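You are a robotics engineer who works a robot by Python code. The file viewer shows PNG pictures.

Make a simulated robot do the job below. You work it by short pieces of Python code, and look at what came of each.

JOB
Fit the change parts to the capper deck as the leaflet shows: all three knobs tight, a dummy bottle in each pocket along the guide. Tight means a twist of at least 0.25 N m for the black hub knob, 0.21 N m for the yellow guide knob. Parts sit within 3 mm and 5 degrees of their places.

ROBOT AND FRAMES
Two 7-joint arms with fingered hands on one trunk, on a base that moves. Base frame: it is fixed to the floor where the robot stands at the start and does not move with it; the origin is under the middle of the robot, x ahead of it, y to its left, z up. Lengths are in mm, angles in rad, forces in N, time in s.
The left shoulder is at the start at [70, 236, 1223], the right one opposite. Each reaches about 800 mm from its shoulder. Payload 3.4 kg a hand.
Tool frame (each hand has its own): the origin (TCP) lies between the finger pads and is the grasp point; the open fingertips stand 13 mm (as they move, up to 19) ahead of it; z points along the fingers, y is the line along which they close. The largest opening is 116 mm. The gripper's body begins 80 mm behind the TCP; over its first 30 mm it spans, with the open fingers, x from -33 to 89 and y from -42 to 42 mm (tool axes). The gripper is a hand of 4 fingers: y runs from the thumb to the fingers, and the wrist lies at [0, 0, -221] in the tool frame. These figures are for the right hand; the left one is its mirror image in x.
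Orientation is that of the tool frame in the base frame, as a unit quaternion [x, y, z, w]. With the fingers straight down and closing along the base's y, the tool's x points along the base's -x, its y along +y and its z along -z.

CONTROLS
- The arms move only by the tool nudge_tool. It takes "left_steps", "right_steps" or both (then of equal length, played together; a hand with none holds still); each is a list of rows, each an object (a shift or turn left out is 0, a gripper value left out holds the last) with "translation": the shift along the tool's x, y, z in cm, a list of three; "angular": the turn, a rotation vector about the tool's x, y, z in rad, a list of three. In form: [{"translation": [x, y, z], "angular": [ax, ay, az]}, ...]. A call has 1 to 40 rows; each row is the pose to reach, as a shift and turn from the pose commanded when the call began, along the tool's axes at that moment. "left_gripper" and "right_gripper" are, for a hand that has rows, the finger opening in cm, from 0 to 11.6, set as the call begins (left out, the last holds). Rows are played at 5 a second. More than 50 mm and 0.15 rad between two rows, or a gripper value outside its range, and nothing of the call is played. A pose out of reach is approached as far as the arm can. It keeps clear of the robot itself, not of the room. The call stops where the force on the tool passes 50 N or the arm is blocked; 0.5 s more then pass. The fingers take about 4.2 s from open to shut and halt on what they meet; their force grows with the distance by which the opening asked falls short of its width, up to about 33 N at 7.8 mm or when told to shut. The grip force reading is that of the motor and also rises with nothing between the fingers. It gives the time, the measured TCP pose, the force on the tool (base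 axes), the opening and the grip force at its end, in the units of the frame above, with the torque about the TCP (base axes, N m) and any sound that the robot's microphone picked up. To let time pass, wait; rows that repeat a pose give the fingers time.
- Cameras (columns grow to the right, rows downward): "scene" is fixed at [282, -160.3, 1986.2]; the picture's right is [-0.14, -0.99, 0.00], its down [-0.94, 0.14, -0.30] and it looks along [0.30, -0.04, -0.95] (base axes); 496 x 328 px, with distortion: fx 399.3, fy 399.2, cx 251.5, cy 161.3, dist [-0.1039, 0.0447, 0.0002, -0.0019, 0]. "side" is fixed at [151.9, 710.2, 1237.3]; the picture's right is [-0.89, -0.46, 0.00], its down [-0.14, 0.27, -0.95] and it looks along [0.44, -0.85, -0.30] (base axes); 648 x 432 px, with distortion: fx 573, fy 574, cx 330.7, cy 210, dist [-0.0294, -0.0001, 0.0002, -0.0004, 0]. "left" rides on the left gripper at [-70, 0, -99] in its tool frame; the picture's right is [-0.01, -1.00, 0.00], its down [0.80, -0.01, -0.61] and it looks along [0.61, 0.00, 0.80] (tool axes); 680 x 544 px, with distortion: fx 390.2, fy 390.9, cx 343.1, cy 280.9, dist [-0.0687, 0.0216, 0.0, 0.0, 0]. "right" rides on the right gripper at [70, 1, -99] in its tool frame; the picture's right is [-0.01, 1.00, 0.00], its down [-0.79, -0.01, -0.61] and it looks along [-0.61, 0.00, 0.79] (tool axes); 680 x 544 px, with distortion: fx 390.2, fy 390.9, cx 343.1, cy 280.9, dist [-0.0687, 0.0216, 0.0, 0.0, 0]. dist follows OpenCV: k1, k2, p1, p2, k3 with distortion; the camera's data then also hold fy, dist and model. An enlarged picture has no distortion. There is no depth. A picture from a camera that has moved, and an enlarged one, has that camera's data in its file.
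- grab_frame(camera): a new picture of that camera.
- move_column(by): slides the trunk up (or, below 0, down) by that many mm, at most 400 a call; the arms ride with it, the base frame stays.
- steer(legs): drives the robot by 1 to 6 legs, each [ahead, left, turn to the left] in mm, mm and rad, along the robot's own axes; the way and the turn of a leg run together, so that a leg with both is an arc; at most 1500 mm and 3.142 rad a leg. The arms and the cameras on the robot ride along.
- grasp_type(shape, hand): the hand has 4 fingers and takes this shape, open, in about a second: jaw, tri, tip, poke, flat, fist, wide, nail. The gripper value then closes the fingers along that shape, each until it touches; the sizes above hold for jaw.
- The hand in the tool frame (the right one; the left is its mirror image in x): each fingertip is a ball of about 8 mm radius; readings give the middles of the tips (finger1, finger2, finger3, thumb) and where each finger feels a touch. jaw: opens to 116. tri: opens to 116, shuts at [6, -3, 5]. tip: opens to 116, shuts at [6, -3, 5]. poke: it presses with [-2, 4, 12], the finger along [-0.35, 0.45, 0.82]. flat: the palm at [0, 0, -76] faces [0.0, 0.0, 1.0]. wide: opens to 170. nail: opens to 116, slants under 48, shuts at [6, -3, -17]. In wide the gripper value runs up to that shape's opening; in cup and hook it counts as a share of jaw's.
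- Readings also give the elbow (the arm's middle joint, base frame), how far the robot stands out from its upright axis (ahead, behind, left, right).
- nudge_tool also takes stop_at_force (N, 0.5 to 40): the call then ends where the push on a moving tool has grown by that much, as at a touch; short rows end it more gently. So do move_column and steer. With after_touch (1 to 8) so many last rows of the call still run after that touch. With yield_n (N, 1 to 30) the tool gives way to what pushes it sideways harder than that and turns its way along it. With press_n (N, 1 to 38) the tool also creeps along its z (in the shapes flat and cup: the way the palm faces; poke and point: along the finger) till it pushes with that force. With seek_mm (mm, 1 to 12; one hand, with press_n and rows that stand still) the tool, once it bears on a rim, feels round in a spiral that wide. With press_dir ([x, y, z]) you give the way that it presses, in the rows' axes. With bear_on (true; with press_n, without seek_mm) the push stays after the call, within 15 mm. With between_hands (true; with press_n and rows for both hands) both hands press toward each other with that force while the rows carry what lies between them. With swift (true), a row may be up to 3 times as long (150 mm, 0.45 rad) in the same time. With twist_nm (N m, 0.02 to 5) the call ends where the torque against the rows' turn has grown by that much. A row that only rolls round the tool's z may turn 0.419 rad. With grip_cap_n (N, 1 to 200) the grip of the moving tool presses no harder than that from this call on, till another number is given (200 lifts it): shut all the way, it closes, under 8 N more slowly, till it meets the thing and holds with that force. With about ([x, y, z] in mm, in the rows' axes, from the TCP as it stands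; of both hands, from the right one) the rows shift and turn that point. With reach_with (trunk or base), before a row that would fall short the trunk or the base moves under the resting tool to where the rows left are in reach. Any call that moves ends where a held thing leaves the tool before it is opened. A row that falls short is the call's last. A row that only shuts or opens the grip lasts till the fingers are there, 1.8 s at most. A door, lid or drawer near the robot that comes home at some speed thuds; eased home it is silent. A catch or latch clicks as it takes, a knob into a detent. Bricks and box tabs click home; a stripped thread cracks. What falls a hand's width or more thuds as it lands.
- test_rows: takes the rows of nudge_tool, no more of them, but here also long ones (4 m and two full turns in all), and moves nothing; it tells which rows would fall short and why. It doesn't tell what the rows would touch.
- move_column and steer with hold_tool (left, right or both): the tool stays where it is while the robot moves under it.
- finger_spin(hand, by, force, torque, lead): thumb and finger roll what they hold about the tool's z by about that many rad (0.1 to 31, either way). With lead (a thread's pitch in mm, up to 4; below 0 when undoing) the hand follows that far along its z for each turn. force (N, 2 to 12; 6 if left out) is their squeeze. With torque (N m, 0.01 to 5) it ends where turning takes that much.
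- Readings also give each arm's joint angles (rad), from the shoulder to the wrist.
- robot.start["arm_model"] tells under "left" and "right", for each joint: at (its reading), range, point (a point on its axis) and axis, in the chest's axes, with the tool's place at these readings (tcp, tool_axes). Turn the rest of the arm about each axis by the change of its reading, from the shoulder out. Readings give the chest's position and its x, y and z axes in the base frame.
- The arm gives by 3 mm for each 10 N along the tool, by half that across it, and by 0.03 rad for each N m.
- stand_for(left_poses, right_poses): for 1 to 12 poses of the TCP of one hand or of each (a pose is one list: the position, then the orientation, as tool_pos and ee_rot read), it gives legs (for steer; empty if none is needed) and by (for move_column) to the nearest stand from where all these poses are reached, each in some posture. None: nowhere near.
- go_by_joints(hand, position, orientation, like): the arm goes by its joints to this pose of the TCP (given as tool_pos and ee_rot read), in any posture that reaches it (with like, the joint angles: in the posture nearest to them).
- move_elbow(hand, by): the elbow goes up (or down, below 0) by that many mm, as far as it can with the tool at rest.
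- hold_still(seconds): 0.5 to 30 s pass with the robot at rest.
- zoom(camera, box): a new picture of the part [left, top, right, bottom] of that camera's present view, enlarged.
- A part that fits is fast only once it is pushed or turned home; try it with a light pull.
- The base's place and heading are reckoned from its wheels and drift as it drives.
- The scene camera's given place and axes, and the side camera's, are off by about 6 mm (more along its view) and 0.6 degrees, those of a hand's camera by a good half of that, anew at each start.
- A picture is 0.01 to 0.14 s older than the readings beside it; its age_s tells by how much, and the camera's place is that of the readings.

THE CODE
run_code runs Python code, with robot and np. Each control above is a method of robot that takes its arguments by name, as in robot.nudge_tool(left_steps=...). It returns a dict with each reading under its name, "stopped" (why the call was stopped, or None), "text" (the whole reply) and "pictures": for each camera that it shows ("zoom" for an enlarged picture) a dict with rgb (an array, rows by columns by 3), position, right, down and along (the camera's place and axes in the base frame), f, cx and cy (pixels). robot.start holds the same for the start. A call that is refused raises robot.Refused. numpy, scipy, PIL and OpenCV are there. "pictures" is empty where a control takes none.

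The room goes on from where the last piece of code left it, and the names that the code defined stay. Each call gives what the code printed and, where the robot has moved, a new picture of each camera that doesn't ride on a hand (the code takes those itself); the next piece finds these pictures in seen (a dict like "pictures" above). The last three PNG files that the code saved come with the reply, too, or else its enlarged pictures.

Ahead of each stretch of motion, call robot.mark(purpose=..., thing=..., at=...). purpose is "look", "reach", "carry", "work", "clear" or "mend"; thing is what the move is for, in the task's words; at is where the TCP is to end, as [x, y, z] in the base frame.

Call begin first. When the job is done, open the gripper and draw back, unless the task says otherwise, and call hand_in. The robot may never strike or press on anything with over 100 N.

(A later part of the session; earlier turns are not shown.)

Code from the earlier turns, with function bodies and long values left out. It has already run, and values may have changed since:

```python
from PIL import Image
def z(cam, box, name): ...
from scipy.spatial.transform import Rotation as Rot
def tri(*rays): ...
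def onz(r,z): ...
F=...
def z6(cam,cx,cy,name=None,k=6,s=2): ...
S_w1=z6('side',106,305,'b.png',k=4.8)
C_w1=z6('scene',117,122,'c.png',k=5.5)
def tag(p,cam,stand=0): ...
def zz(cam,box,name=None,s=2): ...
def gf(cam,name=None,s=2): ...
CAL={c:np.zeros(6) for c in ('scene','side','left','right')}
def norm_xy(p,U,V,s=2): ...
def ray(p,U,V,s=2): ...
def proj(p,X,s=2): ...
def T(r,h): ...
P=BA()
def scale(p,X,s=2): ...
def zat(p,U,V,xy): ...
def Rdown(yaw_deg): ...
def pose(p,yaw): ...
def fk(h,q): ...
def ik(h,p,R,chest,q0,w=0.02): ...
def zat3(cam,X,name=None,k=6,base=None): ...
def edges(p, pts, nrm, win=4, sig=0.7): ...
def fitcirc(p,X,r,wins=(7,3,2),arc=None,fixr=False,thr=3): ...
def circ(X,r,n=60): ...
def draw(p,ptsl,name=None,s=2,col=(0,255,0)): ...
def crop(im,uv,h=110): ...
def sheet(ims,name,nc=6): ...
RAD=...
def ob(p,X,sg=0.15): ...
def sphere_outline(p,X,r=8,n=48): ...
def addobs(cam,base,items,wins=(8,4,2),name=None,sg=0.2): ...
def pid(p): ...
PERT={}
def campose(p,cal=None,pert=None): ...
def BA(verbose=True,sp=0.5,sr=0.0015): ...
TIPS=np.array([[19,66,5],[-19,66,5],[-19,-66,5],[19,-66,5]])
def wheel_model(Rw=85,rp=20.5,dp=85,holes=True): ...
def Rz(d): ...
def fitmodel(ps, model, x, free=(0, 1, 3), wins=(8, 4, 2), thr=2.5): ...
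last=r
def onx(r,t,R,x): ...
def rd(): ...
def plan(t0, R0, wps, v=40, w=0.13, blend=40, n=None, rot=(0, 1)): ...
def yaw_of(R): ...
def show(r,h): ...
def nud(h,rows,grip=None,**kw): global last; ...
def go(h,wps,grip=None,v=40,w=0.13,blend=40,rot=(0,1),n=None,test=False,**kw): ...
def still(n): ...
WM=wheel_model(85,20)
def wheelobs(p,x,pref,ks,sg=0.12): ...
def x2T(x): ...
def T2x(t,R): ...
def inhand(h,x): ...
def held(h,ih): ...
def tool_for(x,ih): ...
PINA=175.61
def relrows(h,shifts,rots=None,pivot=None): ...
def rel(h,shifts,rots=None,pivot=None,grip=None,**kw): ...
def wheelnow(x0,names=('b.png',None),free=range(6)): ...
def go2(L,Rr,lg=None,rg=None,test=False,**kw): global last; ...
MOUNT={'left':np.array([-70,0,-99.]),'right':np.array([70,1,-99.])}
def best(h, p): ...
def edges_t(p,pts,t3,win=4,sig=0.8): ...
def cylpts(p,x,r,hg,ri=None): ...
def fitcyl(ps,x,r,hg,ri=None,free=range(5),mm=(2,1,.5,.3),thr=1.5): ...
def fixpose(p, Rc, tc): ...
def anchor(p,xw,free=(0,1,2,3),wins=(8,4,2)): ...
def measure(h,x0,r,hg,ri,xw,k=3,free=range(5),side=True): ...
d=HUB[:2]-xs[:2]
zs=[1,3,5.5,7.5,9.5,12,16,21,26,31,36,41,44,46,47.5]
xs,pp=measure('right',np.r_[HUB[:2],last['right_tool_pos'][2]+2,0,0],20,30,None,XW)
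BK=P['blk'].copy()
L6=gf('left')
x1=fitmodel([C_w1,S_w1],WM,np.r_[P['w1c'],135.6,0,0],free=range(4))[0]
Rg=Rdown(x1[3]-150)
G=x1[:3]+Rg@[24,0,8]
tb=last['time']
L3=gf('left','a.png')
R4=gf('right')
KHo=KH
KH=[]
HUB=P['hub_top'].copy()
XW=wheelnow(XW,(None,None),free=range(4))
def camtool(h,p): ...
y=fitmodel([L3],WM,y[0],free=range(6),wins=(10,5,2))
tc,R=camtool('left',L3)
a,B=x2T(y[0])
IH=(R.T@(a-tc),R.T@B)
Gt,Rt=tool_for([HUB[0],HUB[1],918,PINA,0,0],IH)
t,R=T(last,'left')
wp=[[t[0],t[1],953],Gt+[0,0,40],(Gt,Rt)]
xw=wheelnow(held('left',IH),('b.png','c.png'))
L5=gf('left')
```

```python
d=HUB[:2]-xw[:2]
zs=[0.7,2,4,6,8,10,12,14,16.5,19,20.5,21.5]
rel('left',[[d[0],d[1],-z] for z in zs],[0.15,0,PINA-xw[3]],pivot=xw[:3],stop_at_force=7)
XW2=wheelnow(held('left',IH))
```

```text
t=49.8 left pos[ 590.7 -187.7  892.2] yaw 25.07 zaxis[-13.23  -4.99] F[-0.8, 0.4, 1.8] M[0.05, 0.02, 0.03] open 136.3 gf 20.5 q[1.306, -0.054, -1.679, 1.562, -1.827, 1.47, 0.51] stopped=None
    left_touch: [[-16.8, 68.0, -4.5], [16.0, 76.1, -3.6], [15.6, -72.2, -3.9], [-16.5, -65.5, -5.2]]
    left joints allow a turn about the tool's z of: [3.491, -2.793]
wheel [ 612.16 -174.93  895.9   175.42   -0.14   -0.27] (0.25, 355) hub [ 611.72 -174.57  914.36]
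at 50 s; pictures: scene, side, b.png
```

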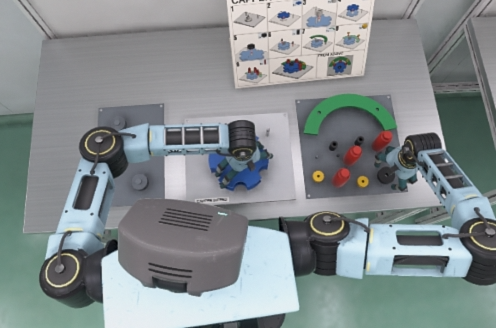

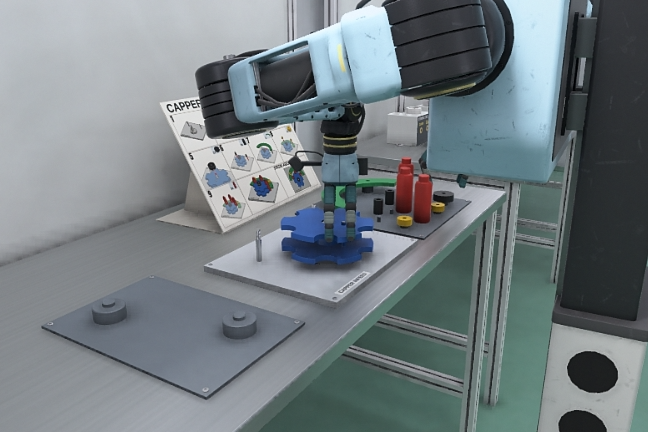

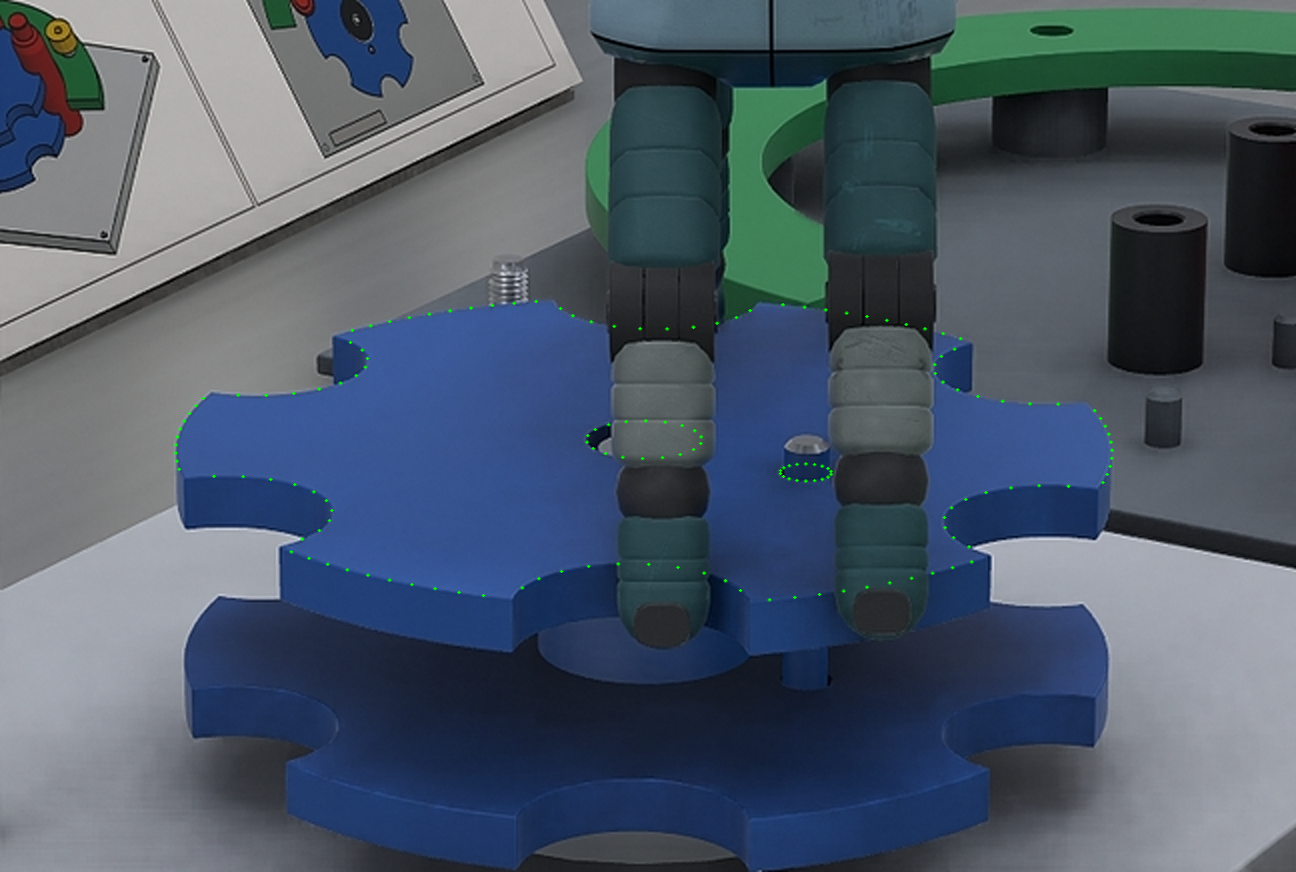

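```python
def seeobj(h,X,r,hg,ri=None,k=3,name=None,free=(0,1,2)):
    # returns the object's top centre relative to the TCP, in base axes, from the hand camera alone
    b=gf(h);p=zat3(h,np.array(X[:3])-[0,0,hg/3],k=k,base=b)
    x=fitcyl([p],np.r_[X[:3],0,0],r,hg,ri,free=(0,1),mm=(4,2,1));x=fitcyl([p],x,r,hg,ri,free=free,mm=(1.5,1,.5,.3))
    if name: draw(p,[cylpts(p,x,r,hg,ri)[0]],name,s=1)
    return x[:3]-camtool(h,b)[0],x
def goby(h,d,R1=None,**kw):
    t,R=T(last,h);return go(h,[(t+d,R if R1 is None else R1)],**kw)
robot.mark(purpose='clear',thing='second star wheel',at=[740,115,1060])
nud('left',still(1),grip=163)
d,x=seeobj('right',P['blk'],25,16,5.2,k=2.6,name='a.png');print(d)
t,R=T(last,'left');t2,R2_=T(last,'right')
go2(dict(wps=[t+[0,0,90],([740,115,1060],Rdown(65))],blend=60,rot=(0.15,1)),dict(wps=[(t2+d-[0,0,3.5],Rdown(115))]),rg=52)
robot.mark(purpose='reach',thing='black hub knob',at=list(P['blk']-[0,0,3.5]))
nud('right',still(1),grip=15,grip_cap_n=15);print(last['right_fingertips'])
d,x=seeobj('right',P['blk'],25,16,5.2,k=2.4,name='b.png',free=range(5));print(d)
L7=gf('left','c.png')
```

```text
t=51.3 left pos[ 590.9 -187.6  892.6] yaw 25.07 zaxis[-12.8   -6.94] F[0.0, 0.9, -0.6] M[-0.03, 0.02, -0.01] open 163.6 gf 0.0 q[1.306, -0.051, -1.677, 1.566, -1.827, 1.47, 0.511] stopped=None
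    left_mean force: [-0.03, 0.04, -0.13]
    right_mean force: [-0.04, -0.29, 0.05]
    left joints allow a turn about the tool's z of: [3.491, -2.793]
  cyl ['right'] [ 514.12 -599.97  852.81    0.      0.  ] med 0.07 n 112 / 140
  cyl ['right'] [ 514.09 -599.91  852.63    0.      0.  ] med 0.04 n 114 / 135
[  0.35   0.9  -32.29]
t=54.6 left pos[ 737.6  116.6 1057.7] yaw 65.09 zaxis[-1.69 -1.08] F[0.5, 0.0, 0.9] M[-0.02, -0.02, -0.01] open 164.1 gf 0.1 q[1.529, 0.805, -1.347, 1.74, -1.567, 1.765, 0.501] stopped=None
    left joints allow a turn about the tool's z of: [3.491, -2.443]
    right joints allow a turn about the tool's z of: [3.316, -2.443]
t=54.6 right pos[ 514.2 -601.   849.3] yaw 115.16 zaxis[8.28 1.85] F[-0.2, 1.0, 0.8] M[0.01, -0.03, 0.02] open 52.3 gf 0.1 q[0.819, 1.902, -1.515, 1.92, -1.567, 0.862, -0.424] stopped=None
    left joints allow a turn about the tool's z of: [3.491, -2.443]
    right joints allow a turn about the tool's z of: [3.316, -2.443]
t=56.1 right pos[ 514.2 -601.   849.4] yaw 115.16 zaxis[8.28 1.85] F[-0.3, -0.3, -0.5] M[-0.02, -0.04, 0.0] open 14.8 gf 0.0 q[0.819, 1.902, -1.515, 1.92, -1.567, 0.862, -0.422] stopped=None
    left_mean force: [-0.19, -0.08, -0.14]
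    right_mean force: [0.14, -0.05, 0.07]
    right joints allow a turn about the tool's z of: [3.316, -2.443]
[[19.2, 13.5, 4.3], [-18.6, 13.7, 3.6], [-19.7, -14.3, 4.0], [19.3, -15.2, 3.1]]
  cyl ['right'] [ 511.91 -598.18  852.81    0.      0.  ] med 0.44 n 21 / 98
  cyl ['right'] [ 512.01 -598.17  853.47    0.55   -1.47] med 0.11 n 36 / 50
[-3.45  1.77  5.79]
at 56 s; pictures: scene, side, a.png, b.png, c.png
```

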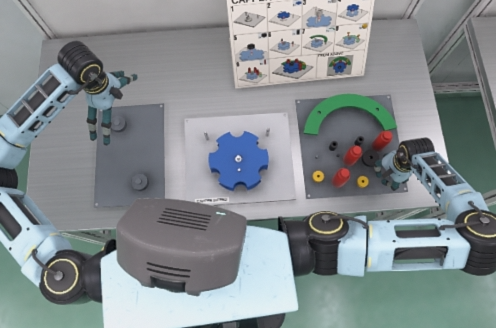

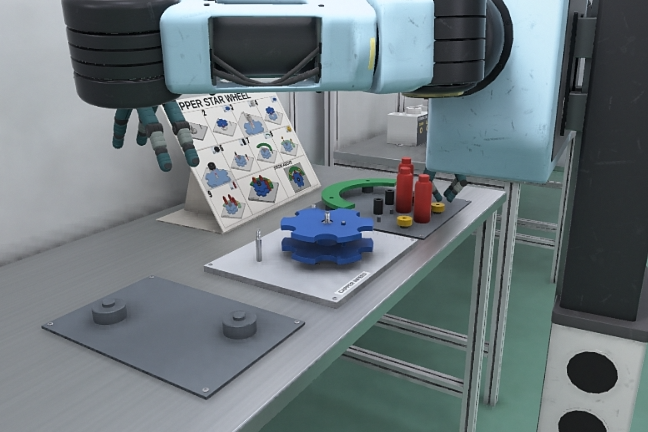

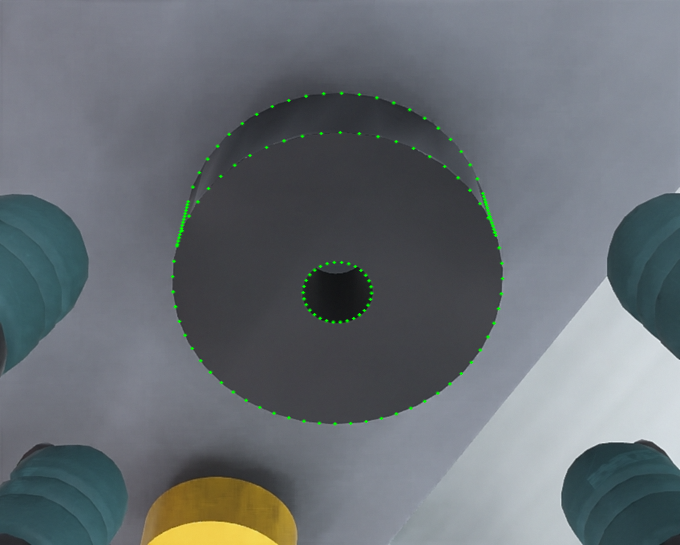

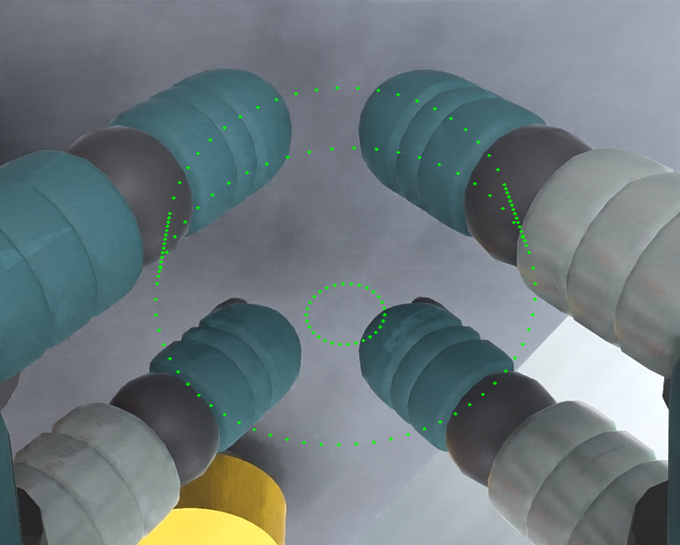

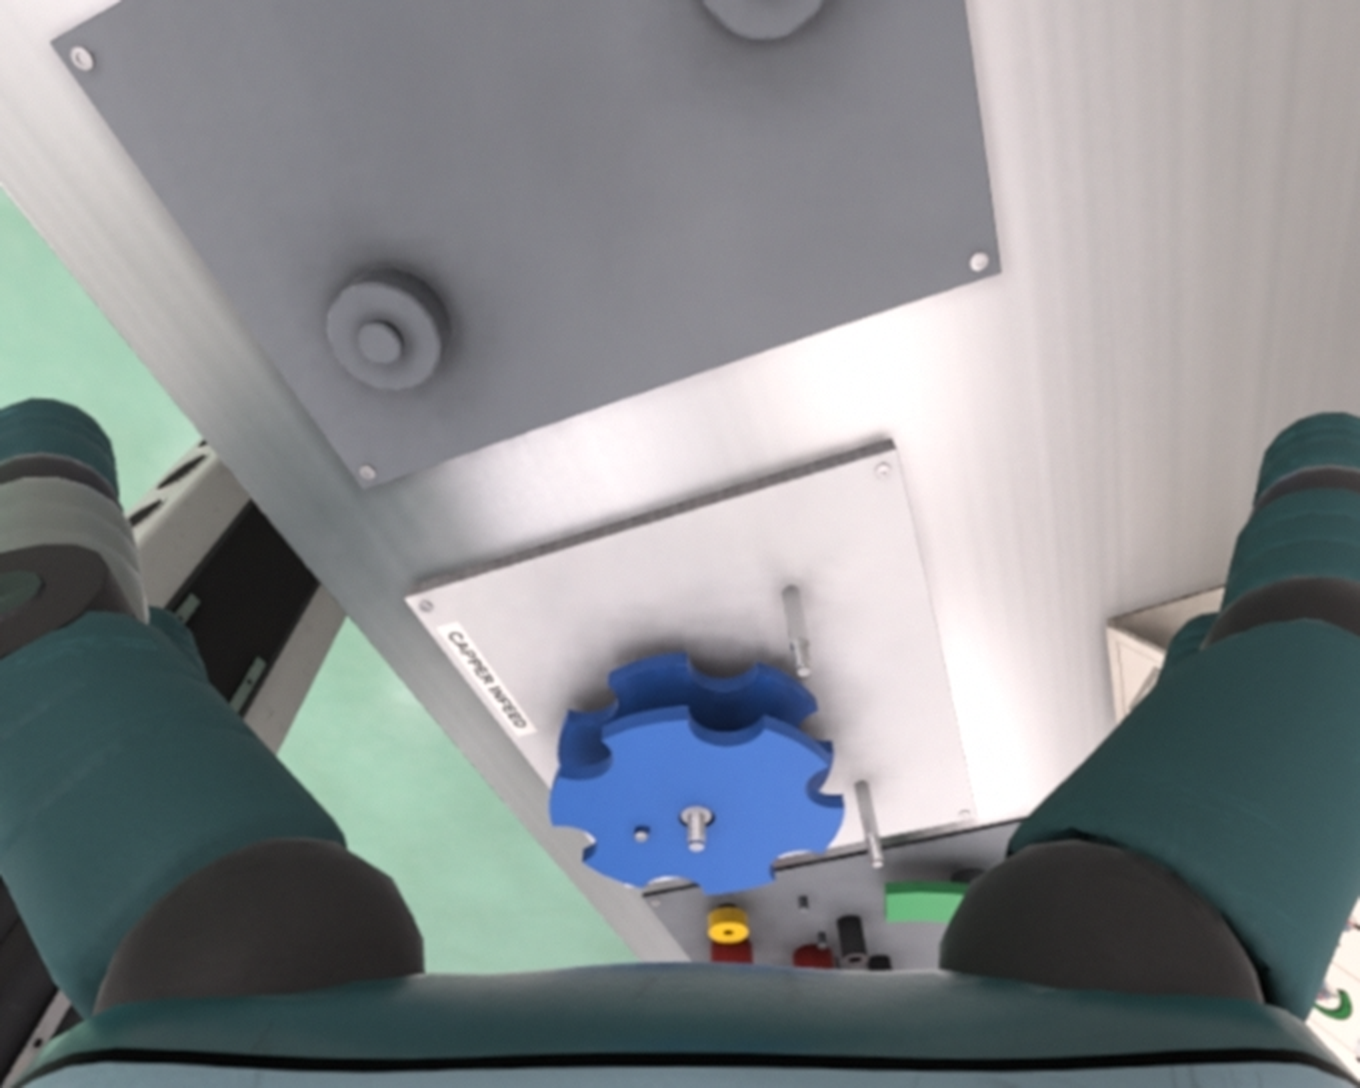

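```python
R5=gf('right','a.png');pc=zat3('scene',[550,-590,850],'b.png',k=5);ps=zat3('side',[550,-590,860],'c.png')
```

```text
at 56 s; pictures: a.png, b.png, c.png
```

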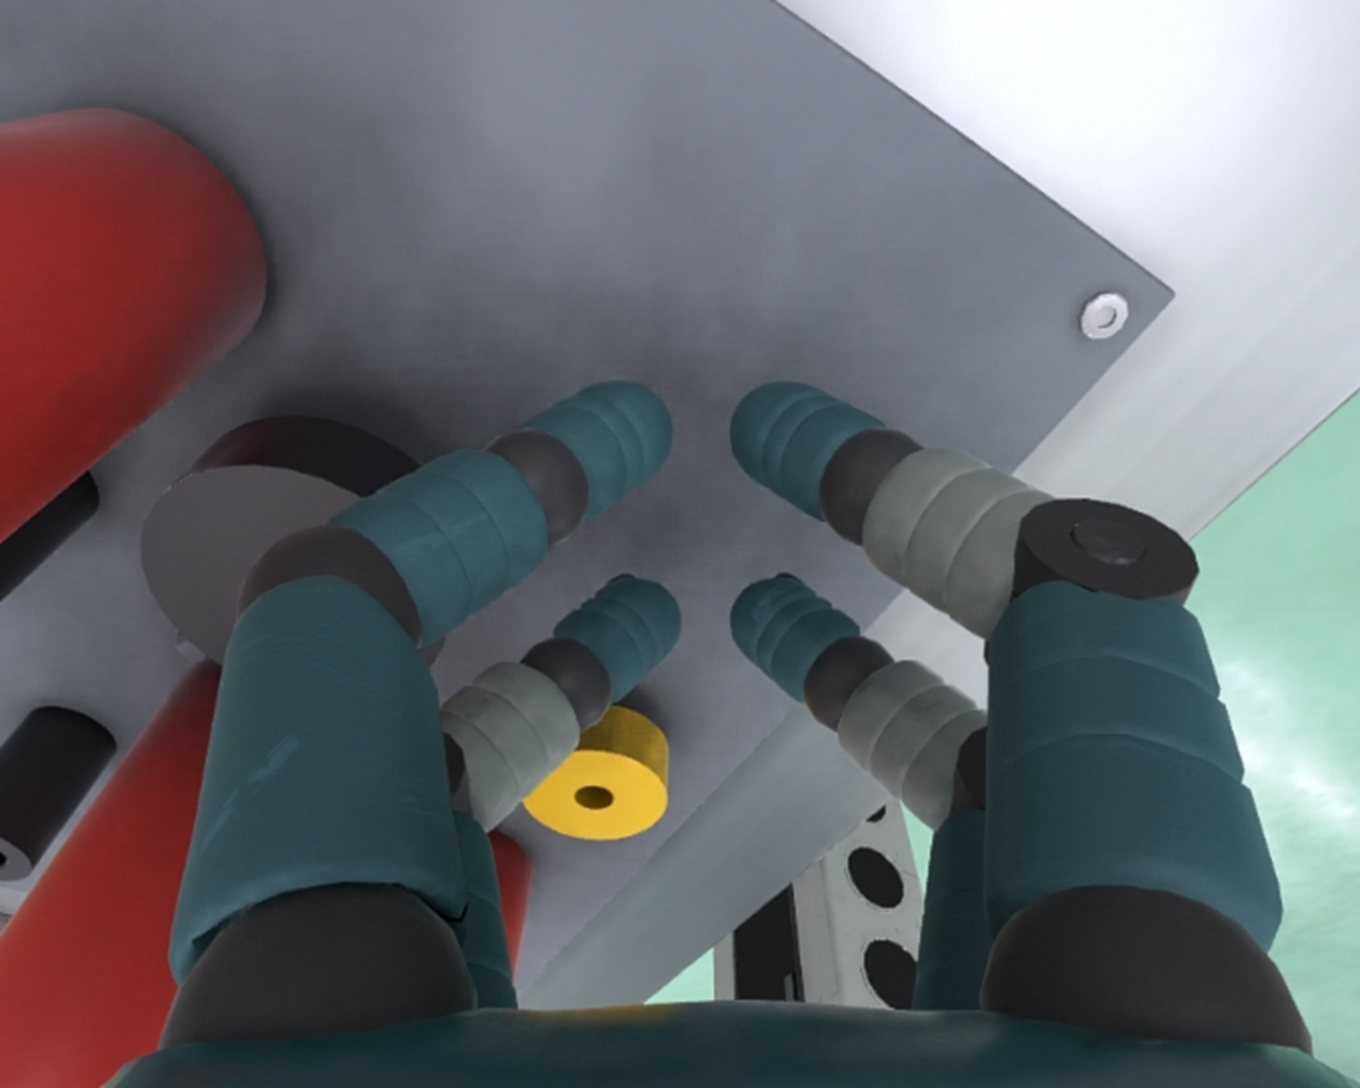

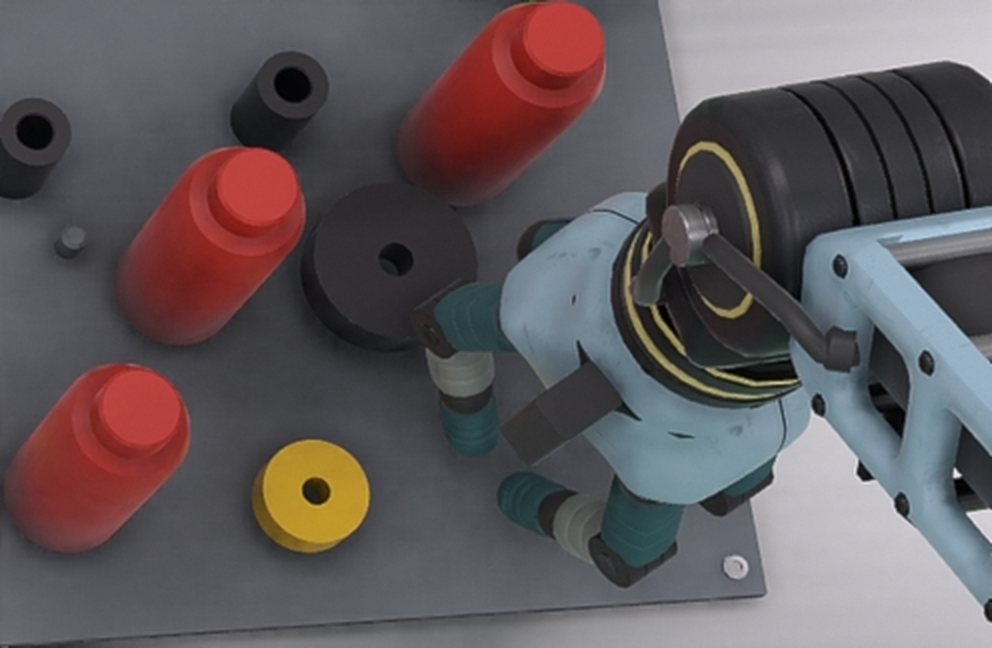

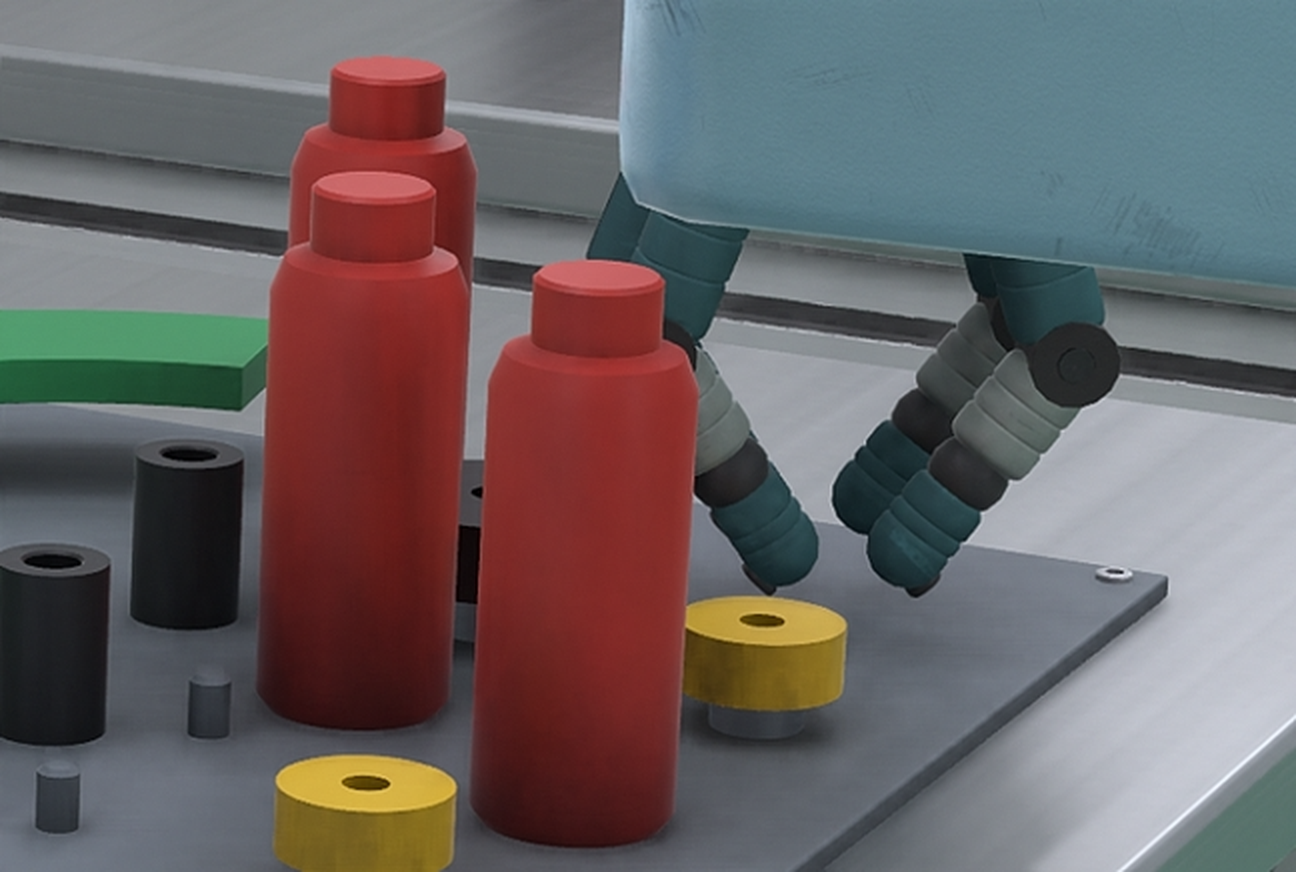

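```python
X0=onz(ray(pc,396,259),852.8);pc2=zat3('scene',X0)
xk=fitcyl([pc2],np.r_[X0,0,0],25,16,5.2,free=(0,1));print(xk)
for k in('b1','b2','b3'):
    a=zat3('scene',P[k]);b=zat3('side',P[k]-[0,0,50])
    print(k,P[k]);x=fitcyl([a,b],np.r_[P[k]-[0,0,22],0,0],19,78,None,free=(0,1));P[k+'n']=x[:3];d=x[:2]-xk[:2];print(np.hypot(*d),np.degrees(np.arctan2(d[1],d[0])))
for k in('sl2','y2'):
    a=zat3('scene',P[k]);print(k,fitcirc(a,P[k],RAD[k])[0]-P[k]);d=P[k][:2]-xk[:2];print(np.hypot(*d),np.degrees(np.arctan2(d[1],d[0])))
t,R=T(last,'right')
for a in((1062,360),(968,468),(905,553)): print(onx(ray(ps,*a),t,R,-19))
print('knuckle dia',86*scale(ps,t),'dip',76*scale(ps,t))
print([zat(ps,u,v,P['b1']) for u,v in((598,277),(597,340),(596,352),(593,383),(576,815))])
Image.fromarray(draw(pc2,[cylpts(pc2,xk,25,16,5.2)[0]])).save('a.png')
```

```text
cyl ['scene'] [ 572.8  -565.63  852.8     0.      0.  ] med 0.13 n 91 / 116
[ 572.8  -565.63  852.8     0.      0.  ]
b1 [ 520.71 -456.22  929.05]
  cyl ['scene', 'side'] [ 520.6  -456.84  907.05    0.      0.  ] med 0.11 n 108 / 152
120.65971773039371 115.63533627988002
b2 [ 580.08 -503.63  929.04]
  cyl ['scene', 'side'] [ 580.23 -504.09  907.04    0.      0.  ] med 0.14 n 85 / 138
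61.985898487769106 83.11690940866796
b3 [ 611.89 -601.5   929.05]
  cyl ['scene', 'side'] [ 612.31 -602.05  907.05    0.      0.  ] med 0.2 n 59 / 124
53.73930464737817 -42.6756401179302
sl2 [-0.03  0.16  0.  ]
61.8371622282885 19.656778979959878
y2 [ 0.08 -0.03  0.  ]
76.71506559125775 149.94934924855443
[-19.    40.   -35.51]
[-19.    23.22 -13.04]
[-19.    12.06   4.77]
knuckle dia 17.35978406562584 dip 15.341204523111207
[np.float64(928.4552678633295), np.float64(916.7084514232836), np.float64(914.4567945954835), np.float64(908.6248474689696), np.float64(825.8035073634603)]
at 56 s; pictures: a.png
```

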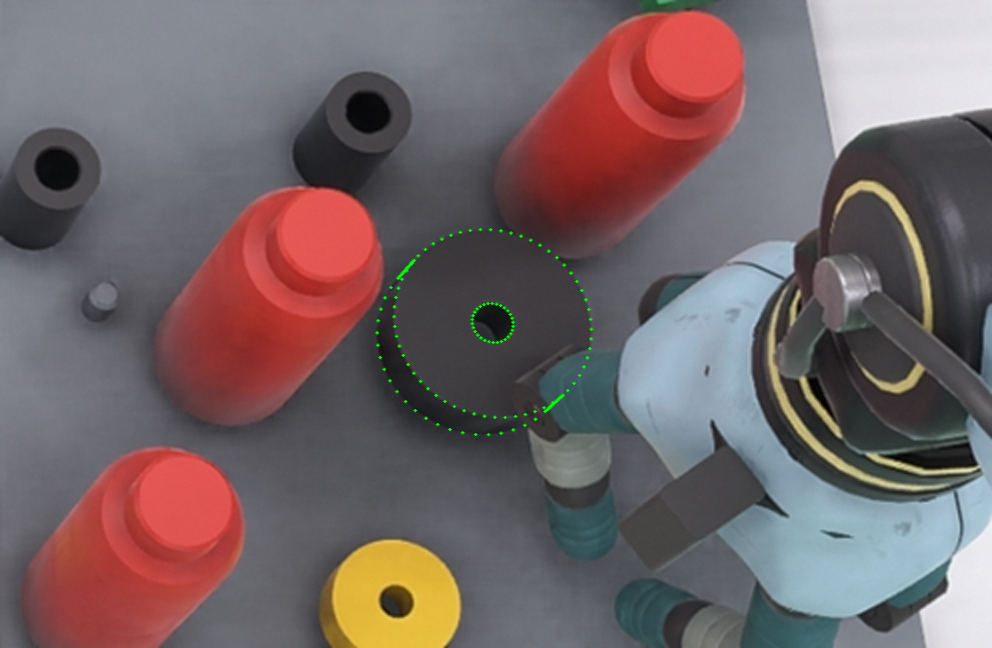

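```python
def handpts(op,tips=None):
    out=[]
    for i,(sx,sy) in enumerate(((1,1),(-1,1),(-1,-1),(1,-1))):
        tp=np.array([19*sx,sy*(op/2+8),4.]) if tips is None else np.array(tips[i],float)
        ay=tp[1]*sy
        pip=np.array([19*sx+(tp[0]-19*sx)*.55,sy*np.interp(ay,[8,14,34,66],[37,40,49,53]),np.interp(ay,[14,66],[-36,-44])]);m=np.array([19*sx,30*sy,-80])
        for s in np.linspace(0,1,9): out.append(np.r_[tp+(pip-tp)*s,8.3+1.5*s]);out.append(np.r_[pip+(m-pip)*s,10])
    for x in np.linspace(-24,24,7):
        for y in np.linspace(-33,33,9): out.append([x,y,-87,9])
    for y in(-8,0,8):
        for x,z_ in((70,-88),(62,-96),(80,-98),(50,-104),(40,-104),(-42,-103),(-48,-103)): out.append([x,y,z_,8])
    return np.array(out)
def clearance(t,R,op,obst,tips=None):
    H=handpts(op,tips);W=H[:,:3]@R.T+t;res={}
    for k,(c,r,zt) in obst.items():
        dr=np.hypot(*(W[:,:2]-c[:2]).T)-r;dz=W[:,2]-zt
        dd=np.where((dr>0)&(dz>0),np.hypot(dr,dz),np.maximum(dr,dz))-H[:,3];res[k]=round(float(dd.min()),1)
    return res
OB={}
for k in('b1','b2','b3'): OB[k]=(P[k+'n'],19,915);OB[k+'t']=(P[k+'n'],12,929)
for k in('sl1','sl2'): OB[k]=(P[k],11,858.6)
for k in('y1','y2'): OB[k]=(P[k],16,846)
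BK=xk[:3].copy()
for yw in(105,110,115,120,125,130):
    print(yw,clearance(BK-[0,0,2],Rdown(yw),48,OB),min(clearance(BK-[0,0,2],Rdown(yw),32,OB).values()))
t,R=T(last,'right')
for yw in (118,122):
  for ang in(10,15,20,25,30):
    print(yw,ang,[min(clearance(BK+[0,0,25]-s*np.array([np.cos(np.radians(ang)),np.sin(np.radians(ang)),0]),Rdown(yw),48,OB).values()) for s in range(0,70,8)])
```

```text
105 {'b1': 57.7, 'b1t': 56.9, 'b2': 11.9, 'b2t': 14.3, 'b3': -1.4, 'b3t': 4.2, 'sl1': 57.3, 'sl2': 8.1, 'y1': 126.9, 'y2': 16.9} -1.8
110 {'b1': 57.8, 'b1t': 57.1, 'b2': 8.3, 'b2t': 12.4, 'b3': 2.2, 'b3t': 5.7, 'sl1': 55.2, 'sl2': 10.8, 'y1': 124.0, 'y2': 18.8} 1.3
115 {'b1': 58.2, 'b1t': 57.5, 'b2': 4.9, 'b2t': 9.8, 'b3': 5.5, 'b3t': 7.3, 'sl1': 53.5, 'sl2': 7.7, 'y1': 121.0, 'y2': 21.1} 3.6
120 {'b1': 57.9, 'b1t': 57.2, 'b2': 1.6, 'b2t': 7.5, 'b3': 8.7, 'b3t': 4.9, 'sl1': 52.2, 'sl2': 4.9, 'y1': 118.2, 'y2': 23.6} 1.6
125 {'b1': 57.7, 'b1t': 56.9, 'b2': -1.9, 'b2t': 5.1, 'b3': 12.0, 'b3t': 3.4, 'sl1': 51.5, 'sl2': 2.7, 'y1': 115.4, 'y2': 26.3} -1.8
130 {'b1': 57.9, 'b1t': 57.2, 'b2': -5.6, 'b2t': 1.4, 'b3': 15.2, 'b3t': 2.9, 'sl1': 51.4, 'sl2': 1.2, 'y1': 112.7, 'y2': 29.1} -5.6
118 10 [4.1, 0.9, -1.8, -2.4, -0.6, 3.1, 8.2, 14.2, 20.7]
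118 15 [4.1, 1.5, -0.5, -0.3, 1.9, 5.9, 11.1, 17.2, 23.7]
118 20 [4.1, 2.2, 0.9, 1.7, 4.4, 8.7, 13.1, 17.9, 23.4]
118 25 [4.1, 2.9, 2.3, 3.7, 4.5, 6.2, 9.6, 14.1, 19.6]
118 30 [4.1, 3.6, 3.6, 2.5, 1.7, 2.9, 5.9, 10.3, 15.8]
122 10 [1.2, -2.5, -4.8, -4.7, -2.1, 2.4, 8.1, 14.6, 21.3]
122 15 [1.2, -1.9, -3.5, -2.7, 0.3, 5.0, 10.8, 17.2, 23.2]
122 20 [1.2, -1.2, -2.1, -0.7, 2.7, 7.6, 13.4, 19.9, 25.4]
122 25 [1.2, -0.6, -0.8, 1.2, 5.0, 9.2, 12.1, 16.2, 21.3]
122 30 [1.2, 0.1, 0.6, 3.1, 5.1, 5.8, 8.3, 12.2, 17.2]
at 56 s; pictures: none, as the robot has not moved
```

```python
robot.mark(purpose='mend',thing='black hub knob',at=list(BK-[0,0,2.5]))
t,R=T(last,'right')
go('right',[t+[0,0,70],(BK+[0,0,66],Rdown(115))],blend=40,v=22,grip=48)
b=gf('right');_=draw(b,[circ(BK,25),circ(P['b2n']+[0,0,22],11),circ(P['b3n']+[0,0,22],11),circ(P['y2'],16)],'a.png')
d,x=seeobj('right',BK,25,16,5.2,k=3,name='b.png',free=(0,1));print(d)
ps=zat3('side',BK+[0,0,50],'c.png')
```

```text
t=58.4 right pos[ 574.2 -566.7  917.4] yaw 115.32 zaxis[-3.38  2.14] F[0.1, 0.5, 0.1] M[0.02, 0.01, -0.03] open 48.1 gf 0.1 q[0.85, 1.847, -1.246, 1.977, -1.545, 1.157, -0.29] stopped=None
    right joints allow a turn about the tool's z of: [3.142, -2.618]
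  cyl ['right'] [ 573.95 -564.95  852.8     0.      0.  ] med 0.19 n 59 / 128
  cyl ['right'] [ 573.97 -564.94  852.8     0.      0.  ] med 0.09 n 66 / 92
[  0.34  -0.76 -64.14]
at 58 s; pictures: scene, side, a.png, b.png, c.png
```

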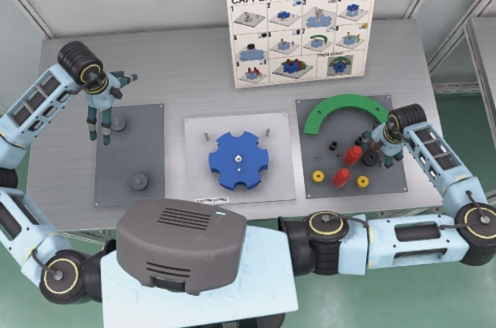

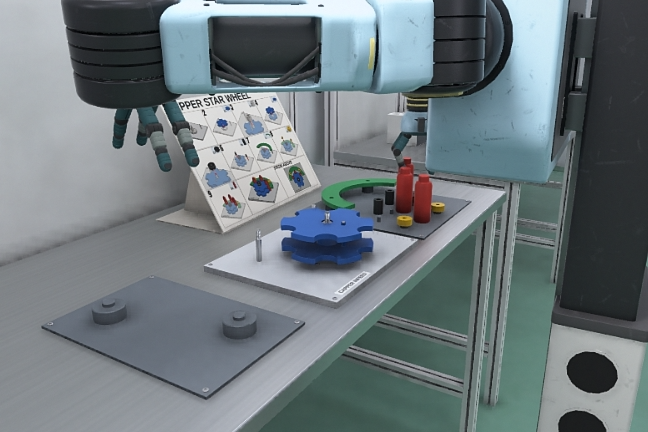

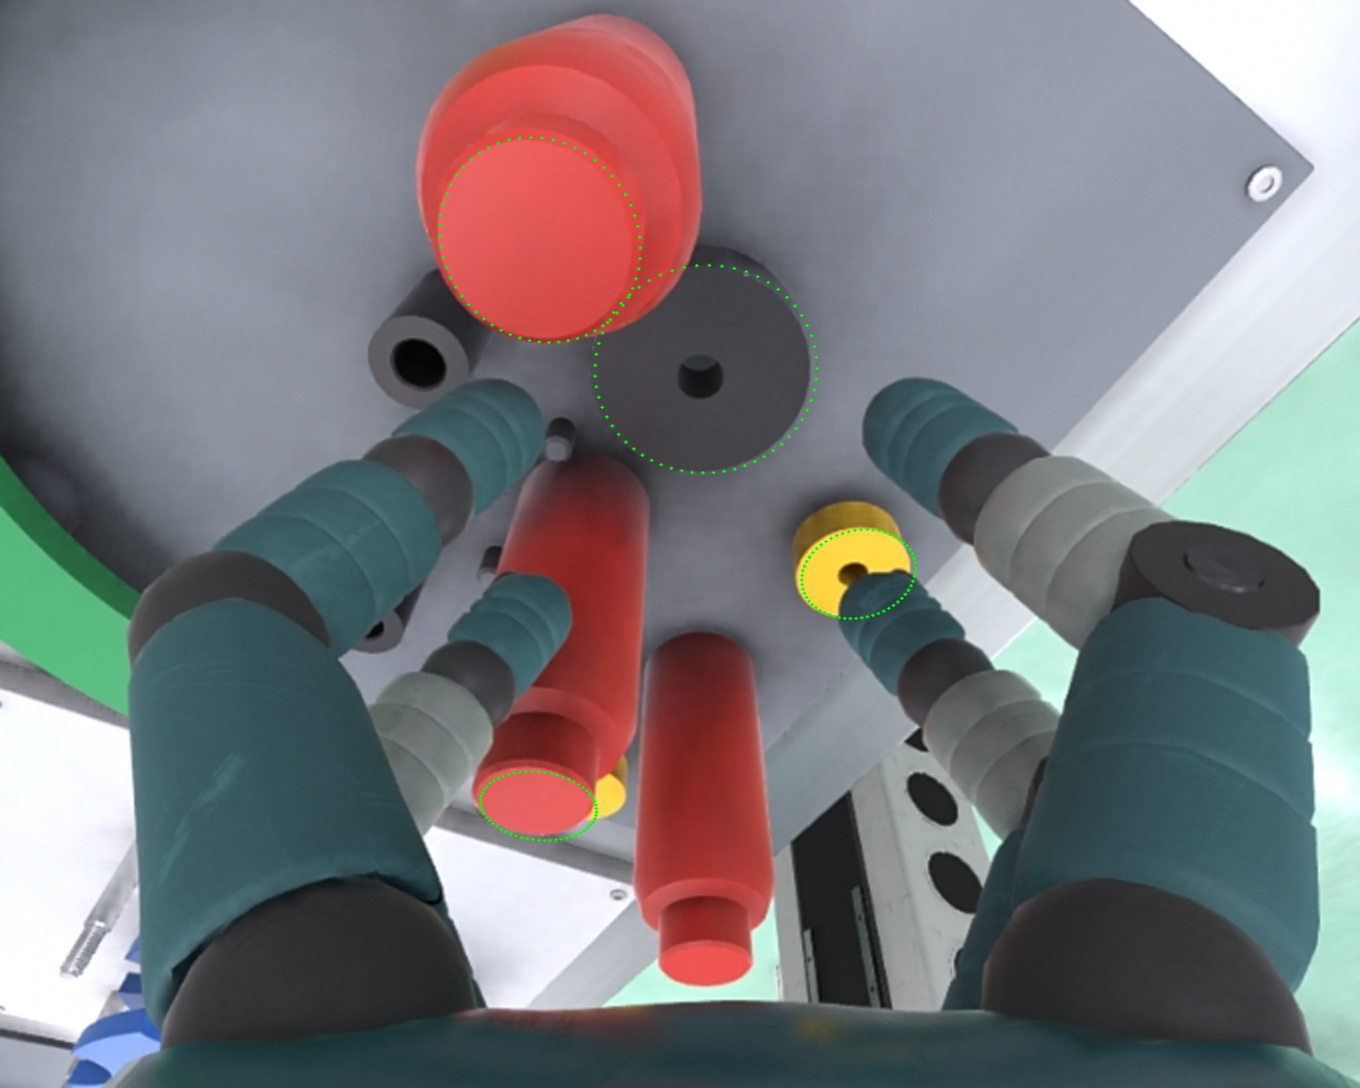

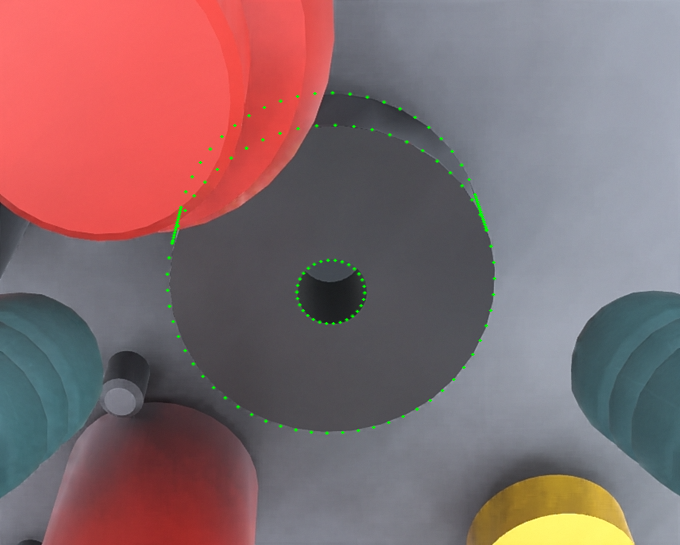

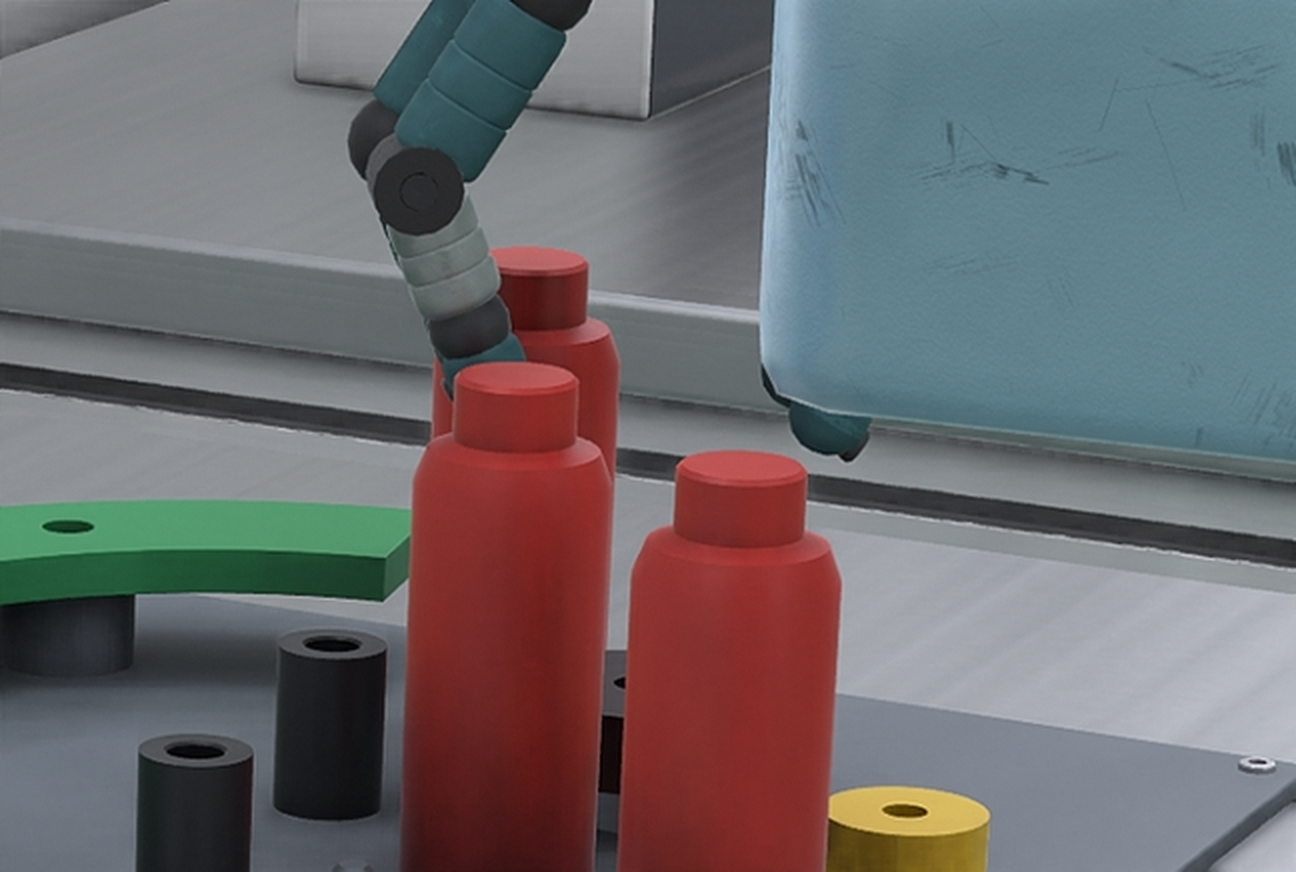

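```python
goby('right',np.array([0.1,-0.5,-66.7]),v=14)
d,x=seeobj('right',BK,25,16,5.2,k=2.2,name='b.png',free=(0,1));print(d)
b=gf('right','a.png',1)
```

```text
t=60.3 right pos[ 573.2 -566.1  851.6] yaw 115.32 zaxis[-1.69  1.07] F[0.5, -0.1, 0.3] M[0.02, 0.02, -0.02] open 48.1 gf 0.0 q[0.761, 1.731, -1.332, 1.883, -1.634, 0.998, -0.26] stopped=None
    right joints allow a turn about the tool's z of: [3.142, -2.618]
  cyl ['right'] [ 573.37 -566.15  852.8     0.      0.  ] med 0.1 n 71 / 113
  cyl ['right'] [ 573.36 -566.13  852.8     0.      0.  ] med 0.06 n 71 / 91
[-0.84 -0.14  0.48]
at 60 s; pictures: scene, side, b.png, a.png
```

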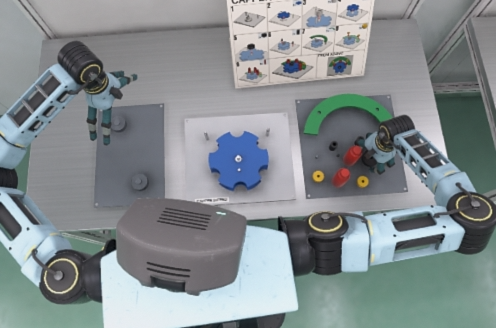

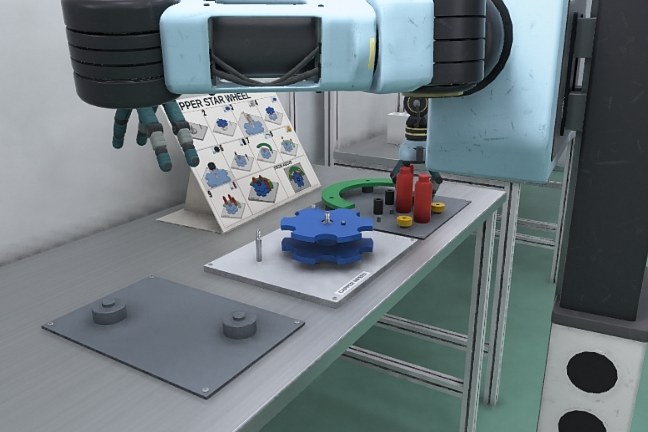

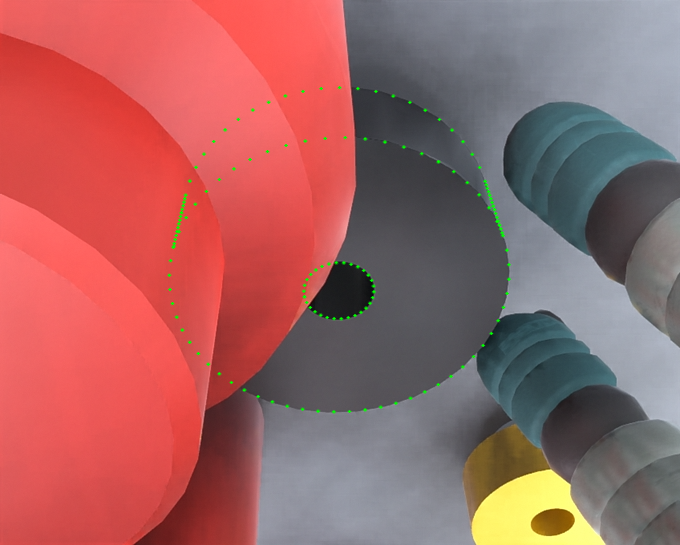

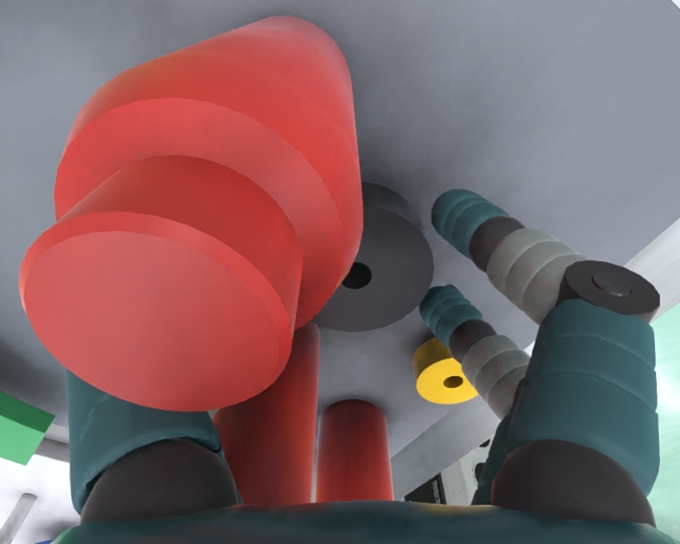

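```python
rel('right',[[-0.4,0,-1.5]]*4,grip=26,grip_cap_n=12);print(last['right_fingertips'])
d,x=seeobj('right',BK,25,16,5.2,k=2.2,name='b.png',free=range(5));print(d)
```

```text
t=61.6 right pos[ 572.4 -566.1  850.6] yaw 115.32 zaxis[-3.38  2.14] F[-0.3, -0.4, -0.3] M[0.0, 0.0, 0.01] open 33.7 gf 12.1 q[0.757, 1.731, -1.335, 1.881, -1.634, 0.991, -0.262] stopped=None
    left_mean force: [-0.09, -0.12, -0.14]
    right_mean force: [0.35, -0.3, 0.23]
    right_touch: [[14.6, 19.6, 3.8], [-15.8, 18.2, 3.9], [-14.1, -19.7, 4.1], [16.2, -19.2, 4.4]]
    right joints allow a turn about the tool's z of: [3.142, -2.618]
[[19.0, 24.0, 4.1], [-19.2, 21.7, 3.8], [-18.8, -24.7, 5.2], [19.2, -23.2, 3.6]]
  cyl ['right'] [ 572.58 -564.42  852.8     0.      0.  ] med 0.11 n 59 / 105
  cyl ['right'] [ 572.3  -564.2   852.39    0.39   -0.66] med 0.07 n 81 / 96
[ 0.37 -0.21  3.45]
at 62 s; pictures: scene, side, b.png
```

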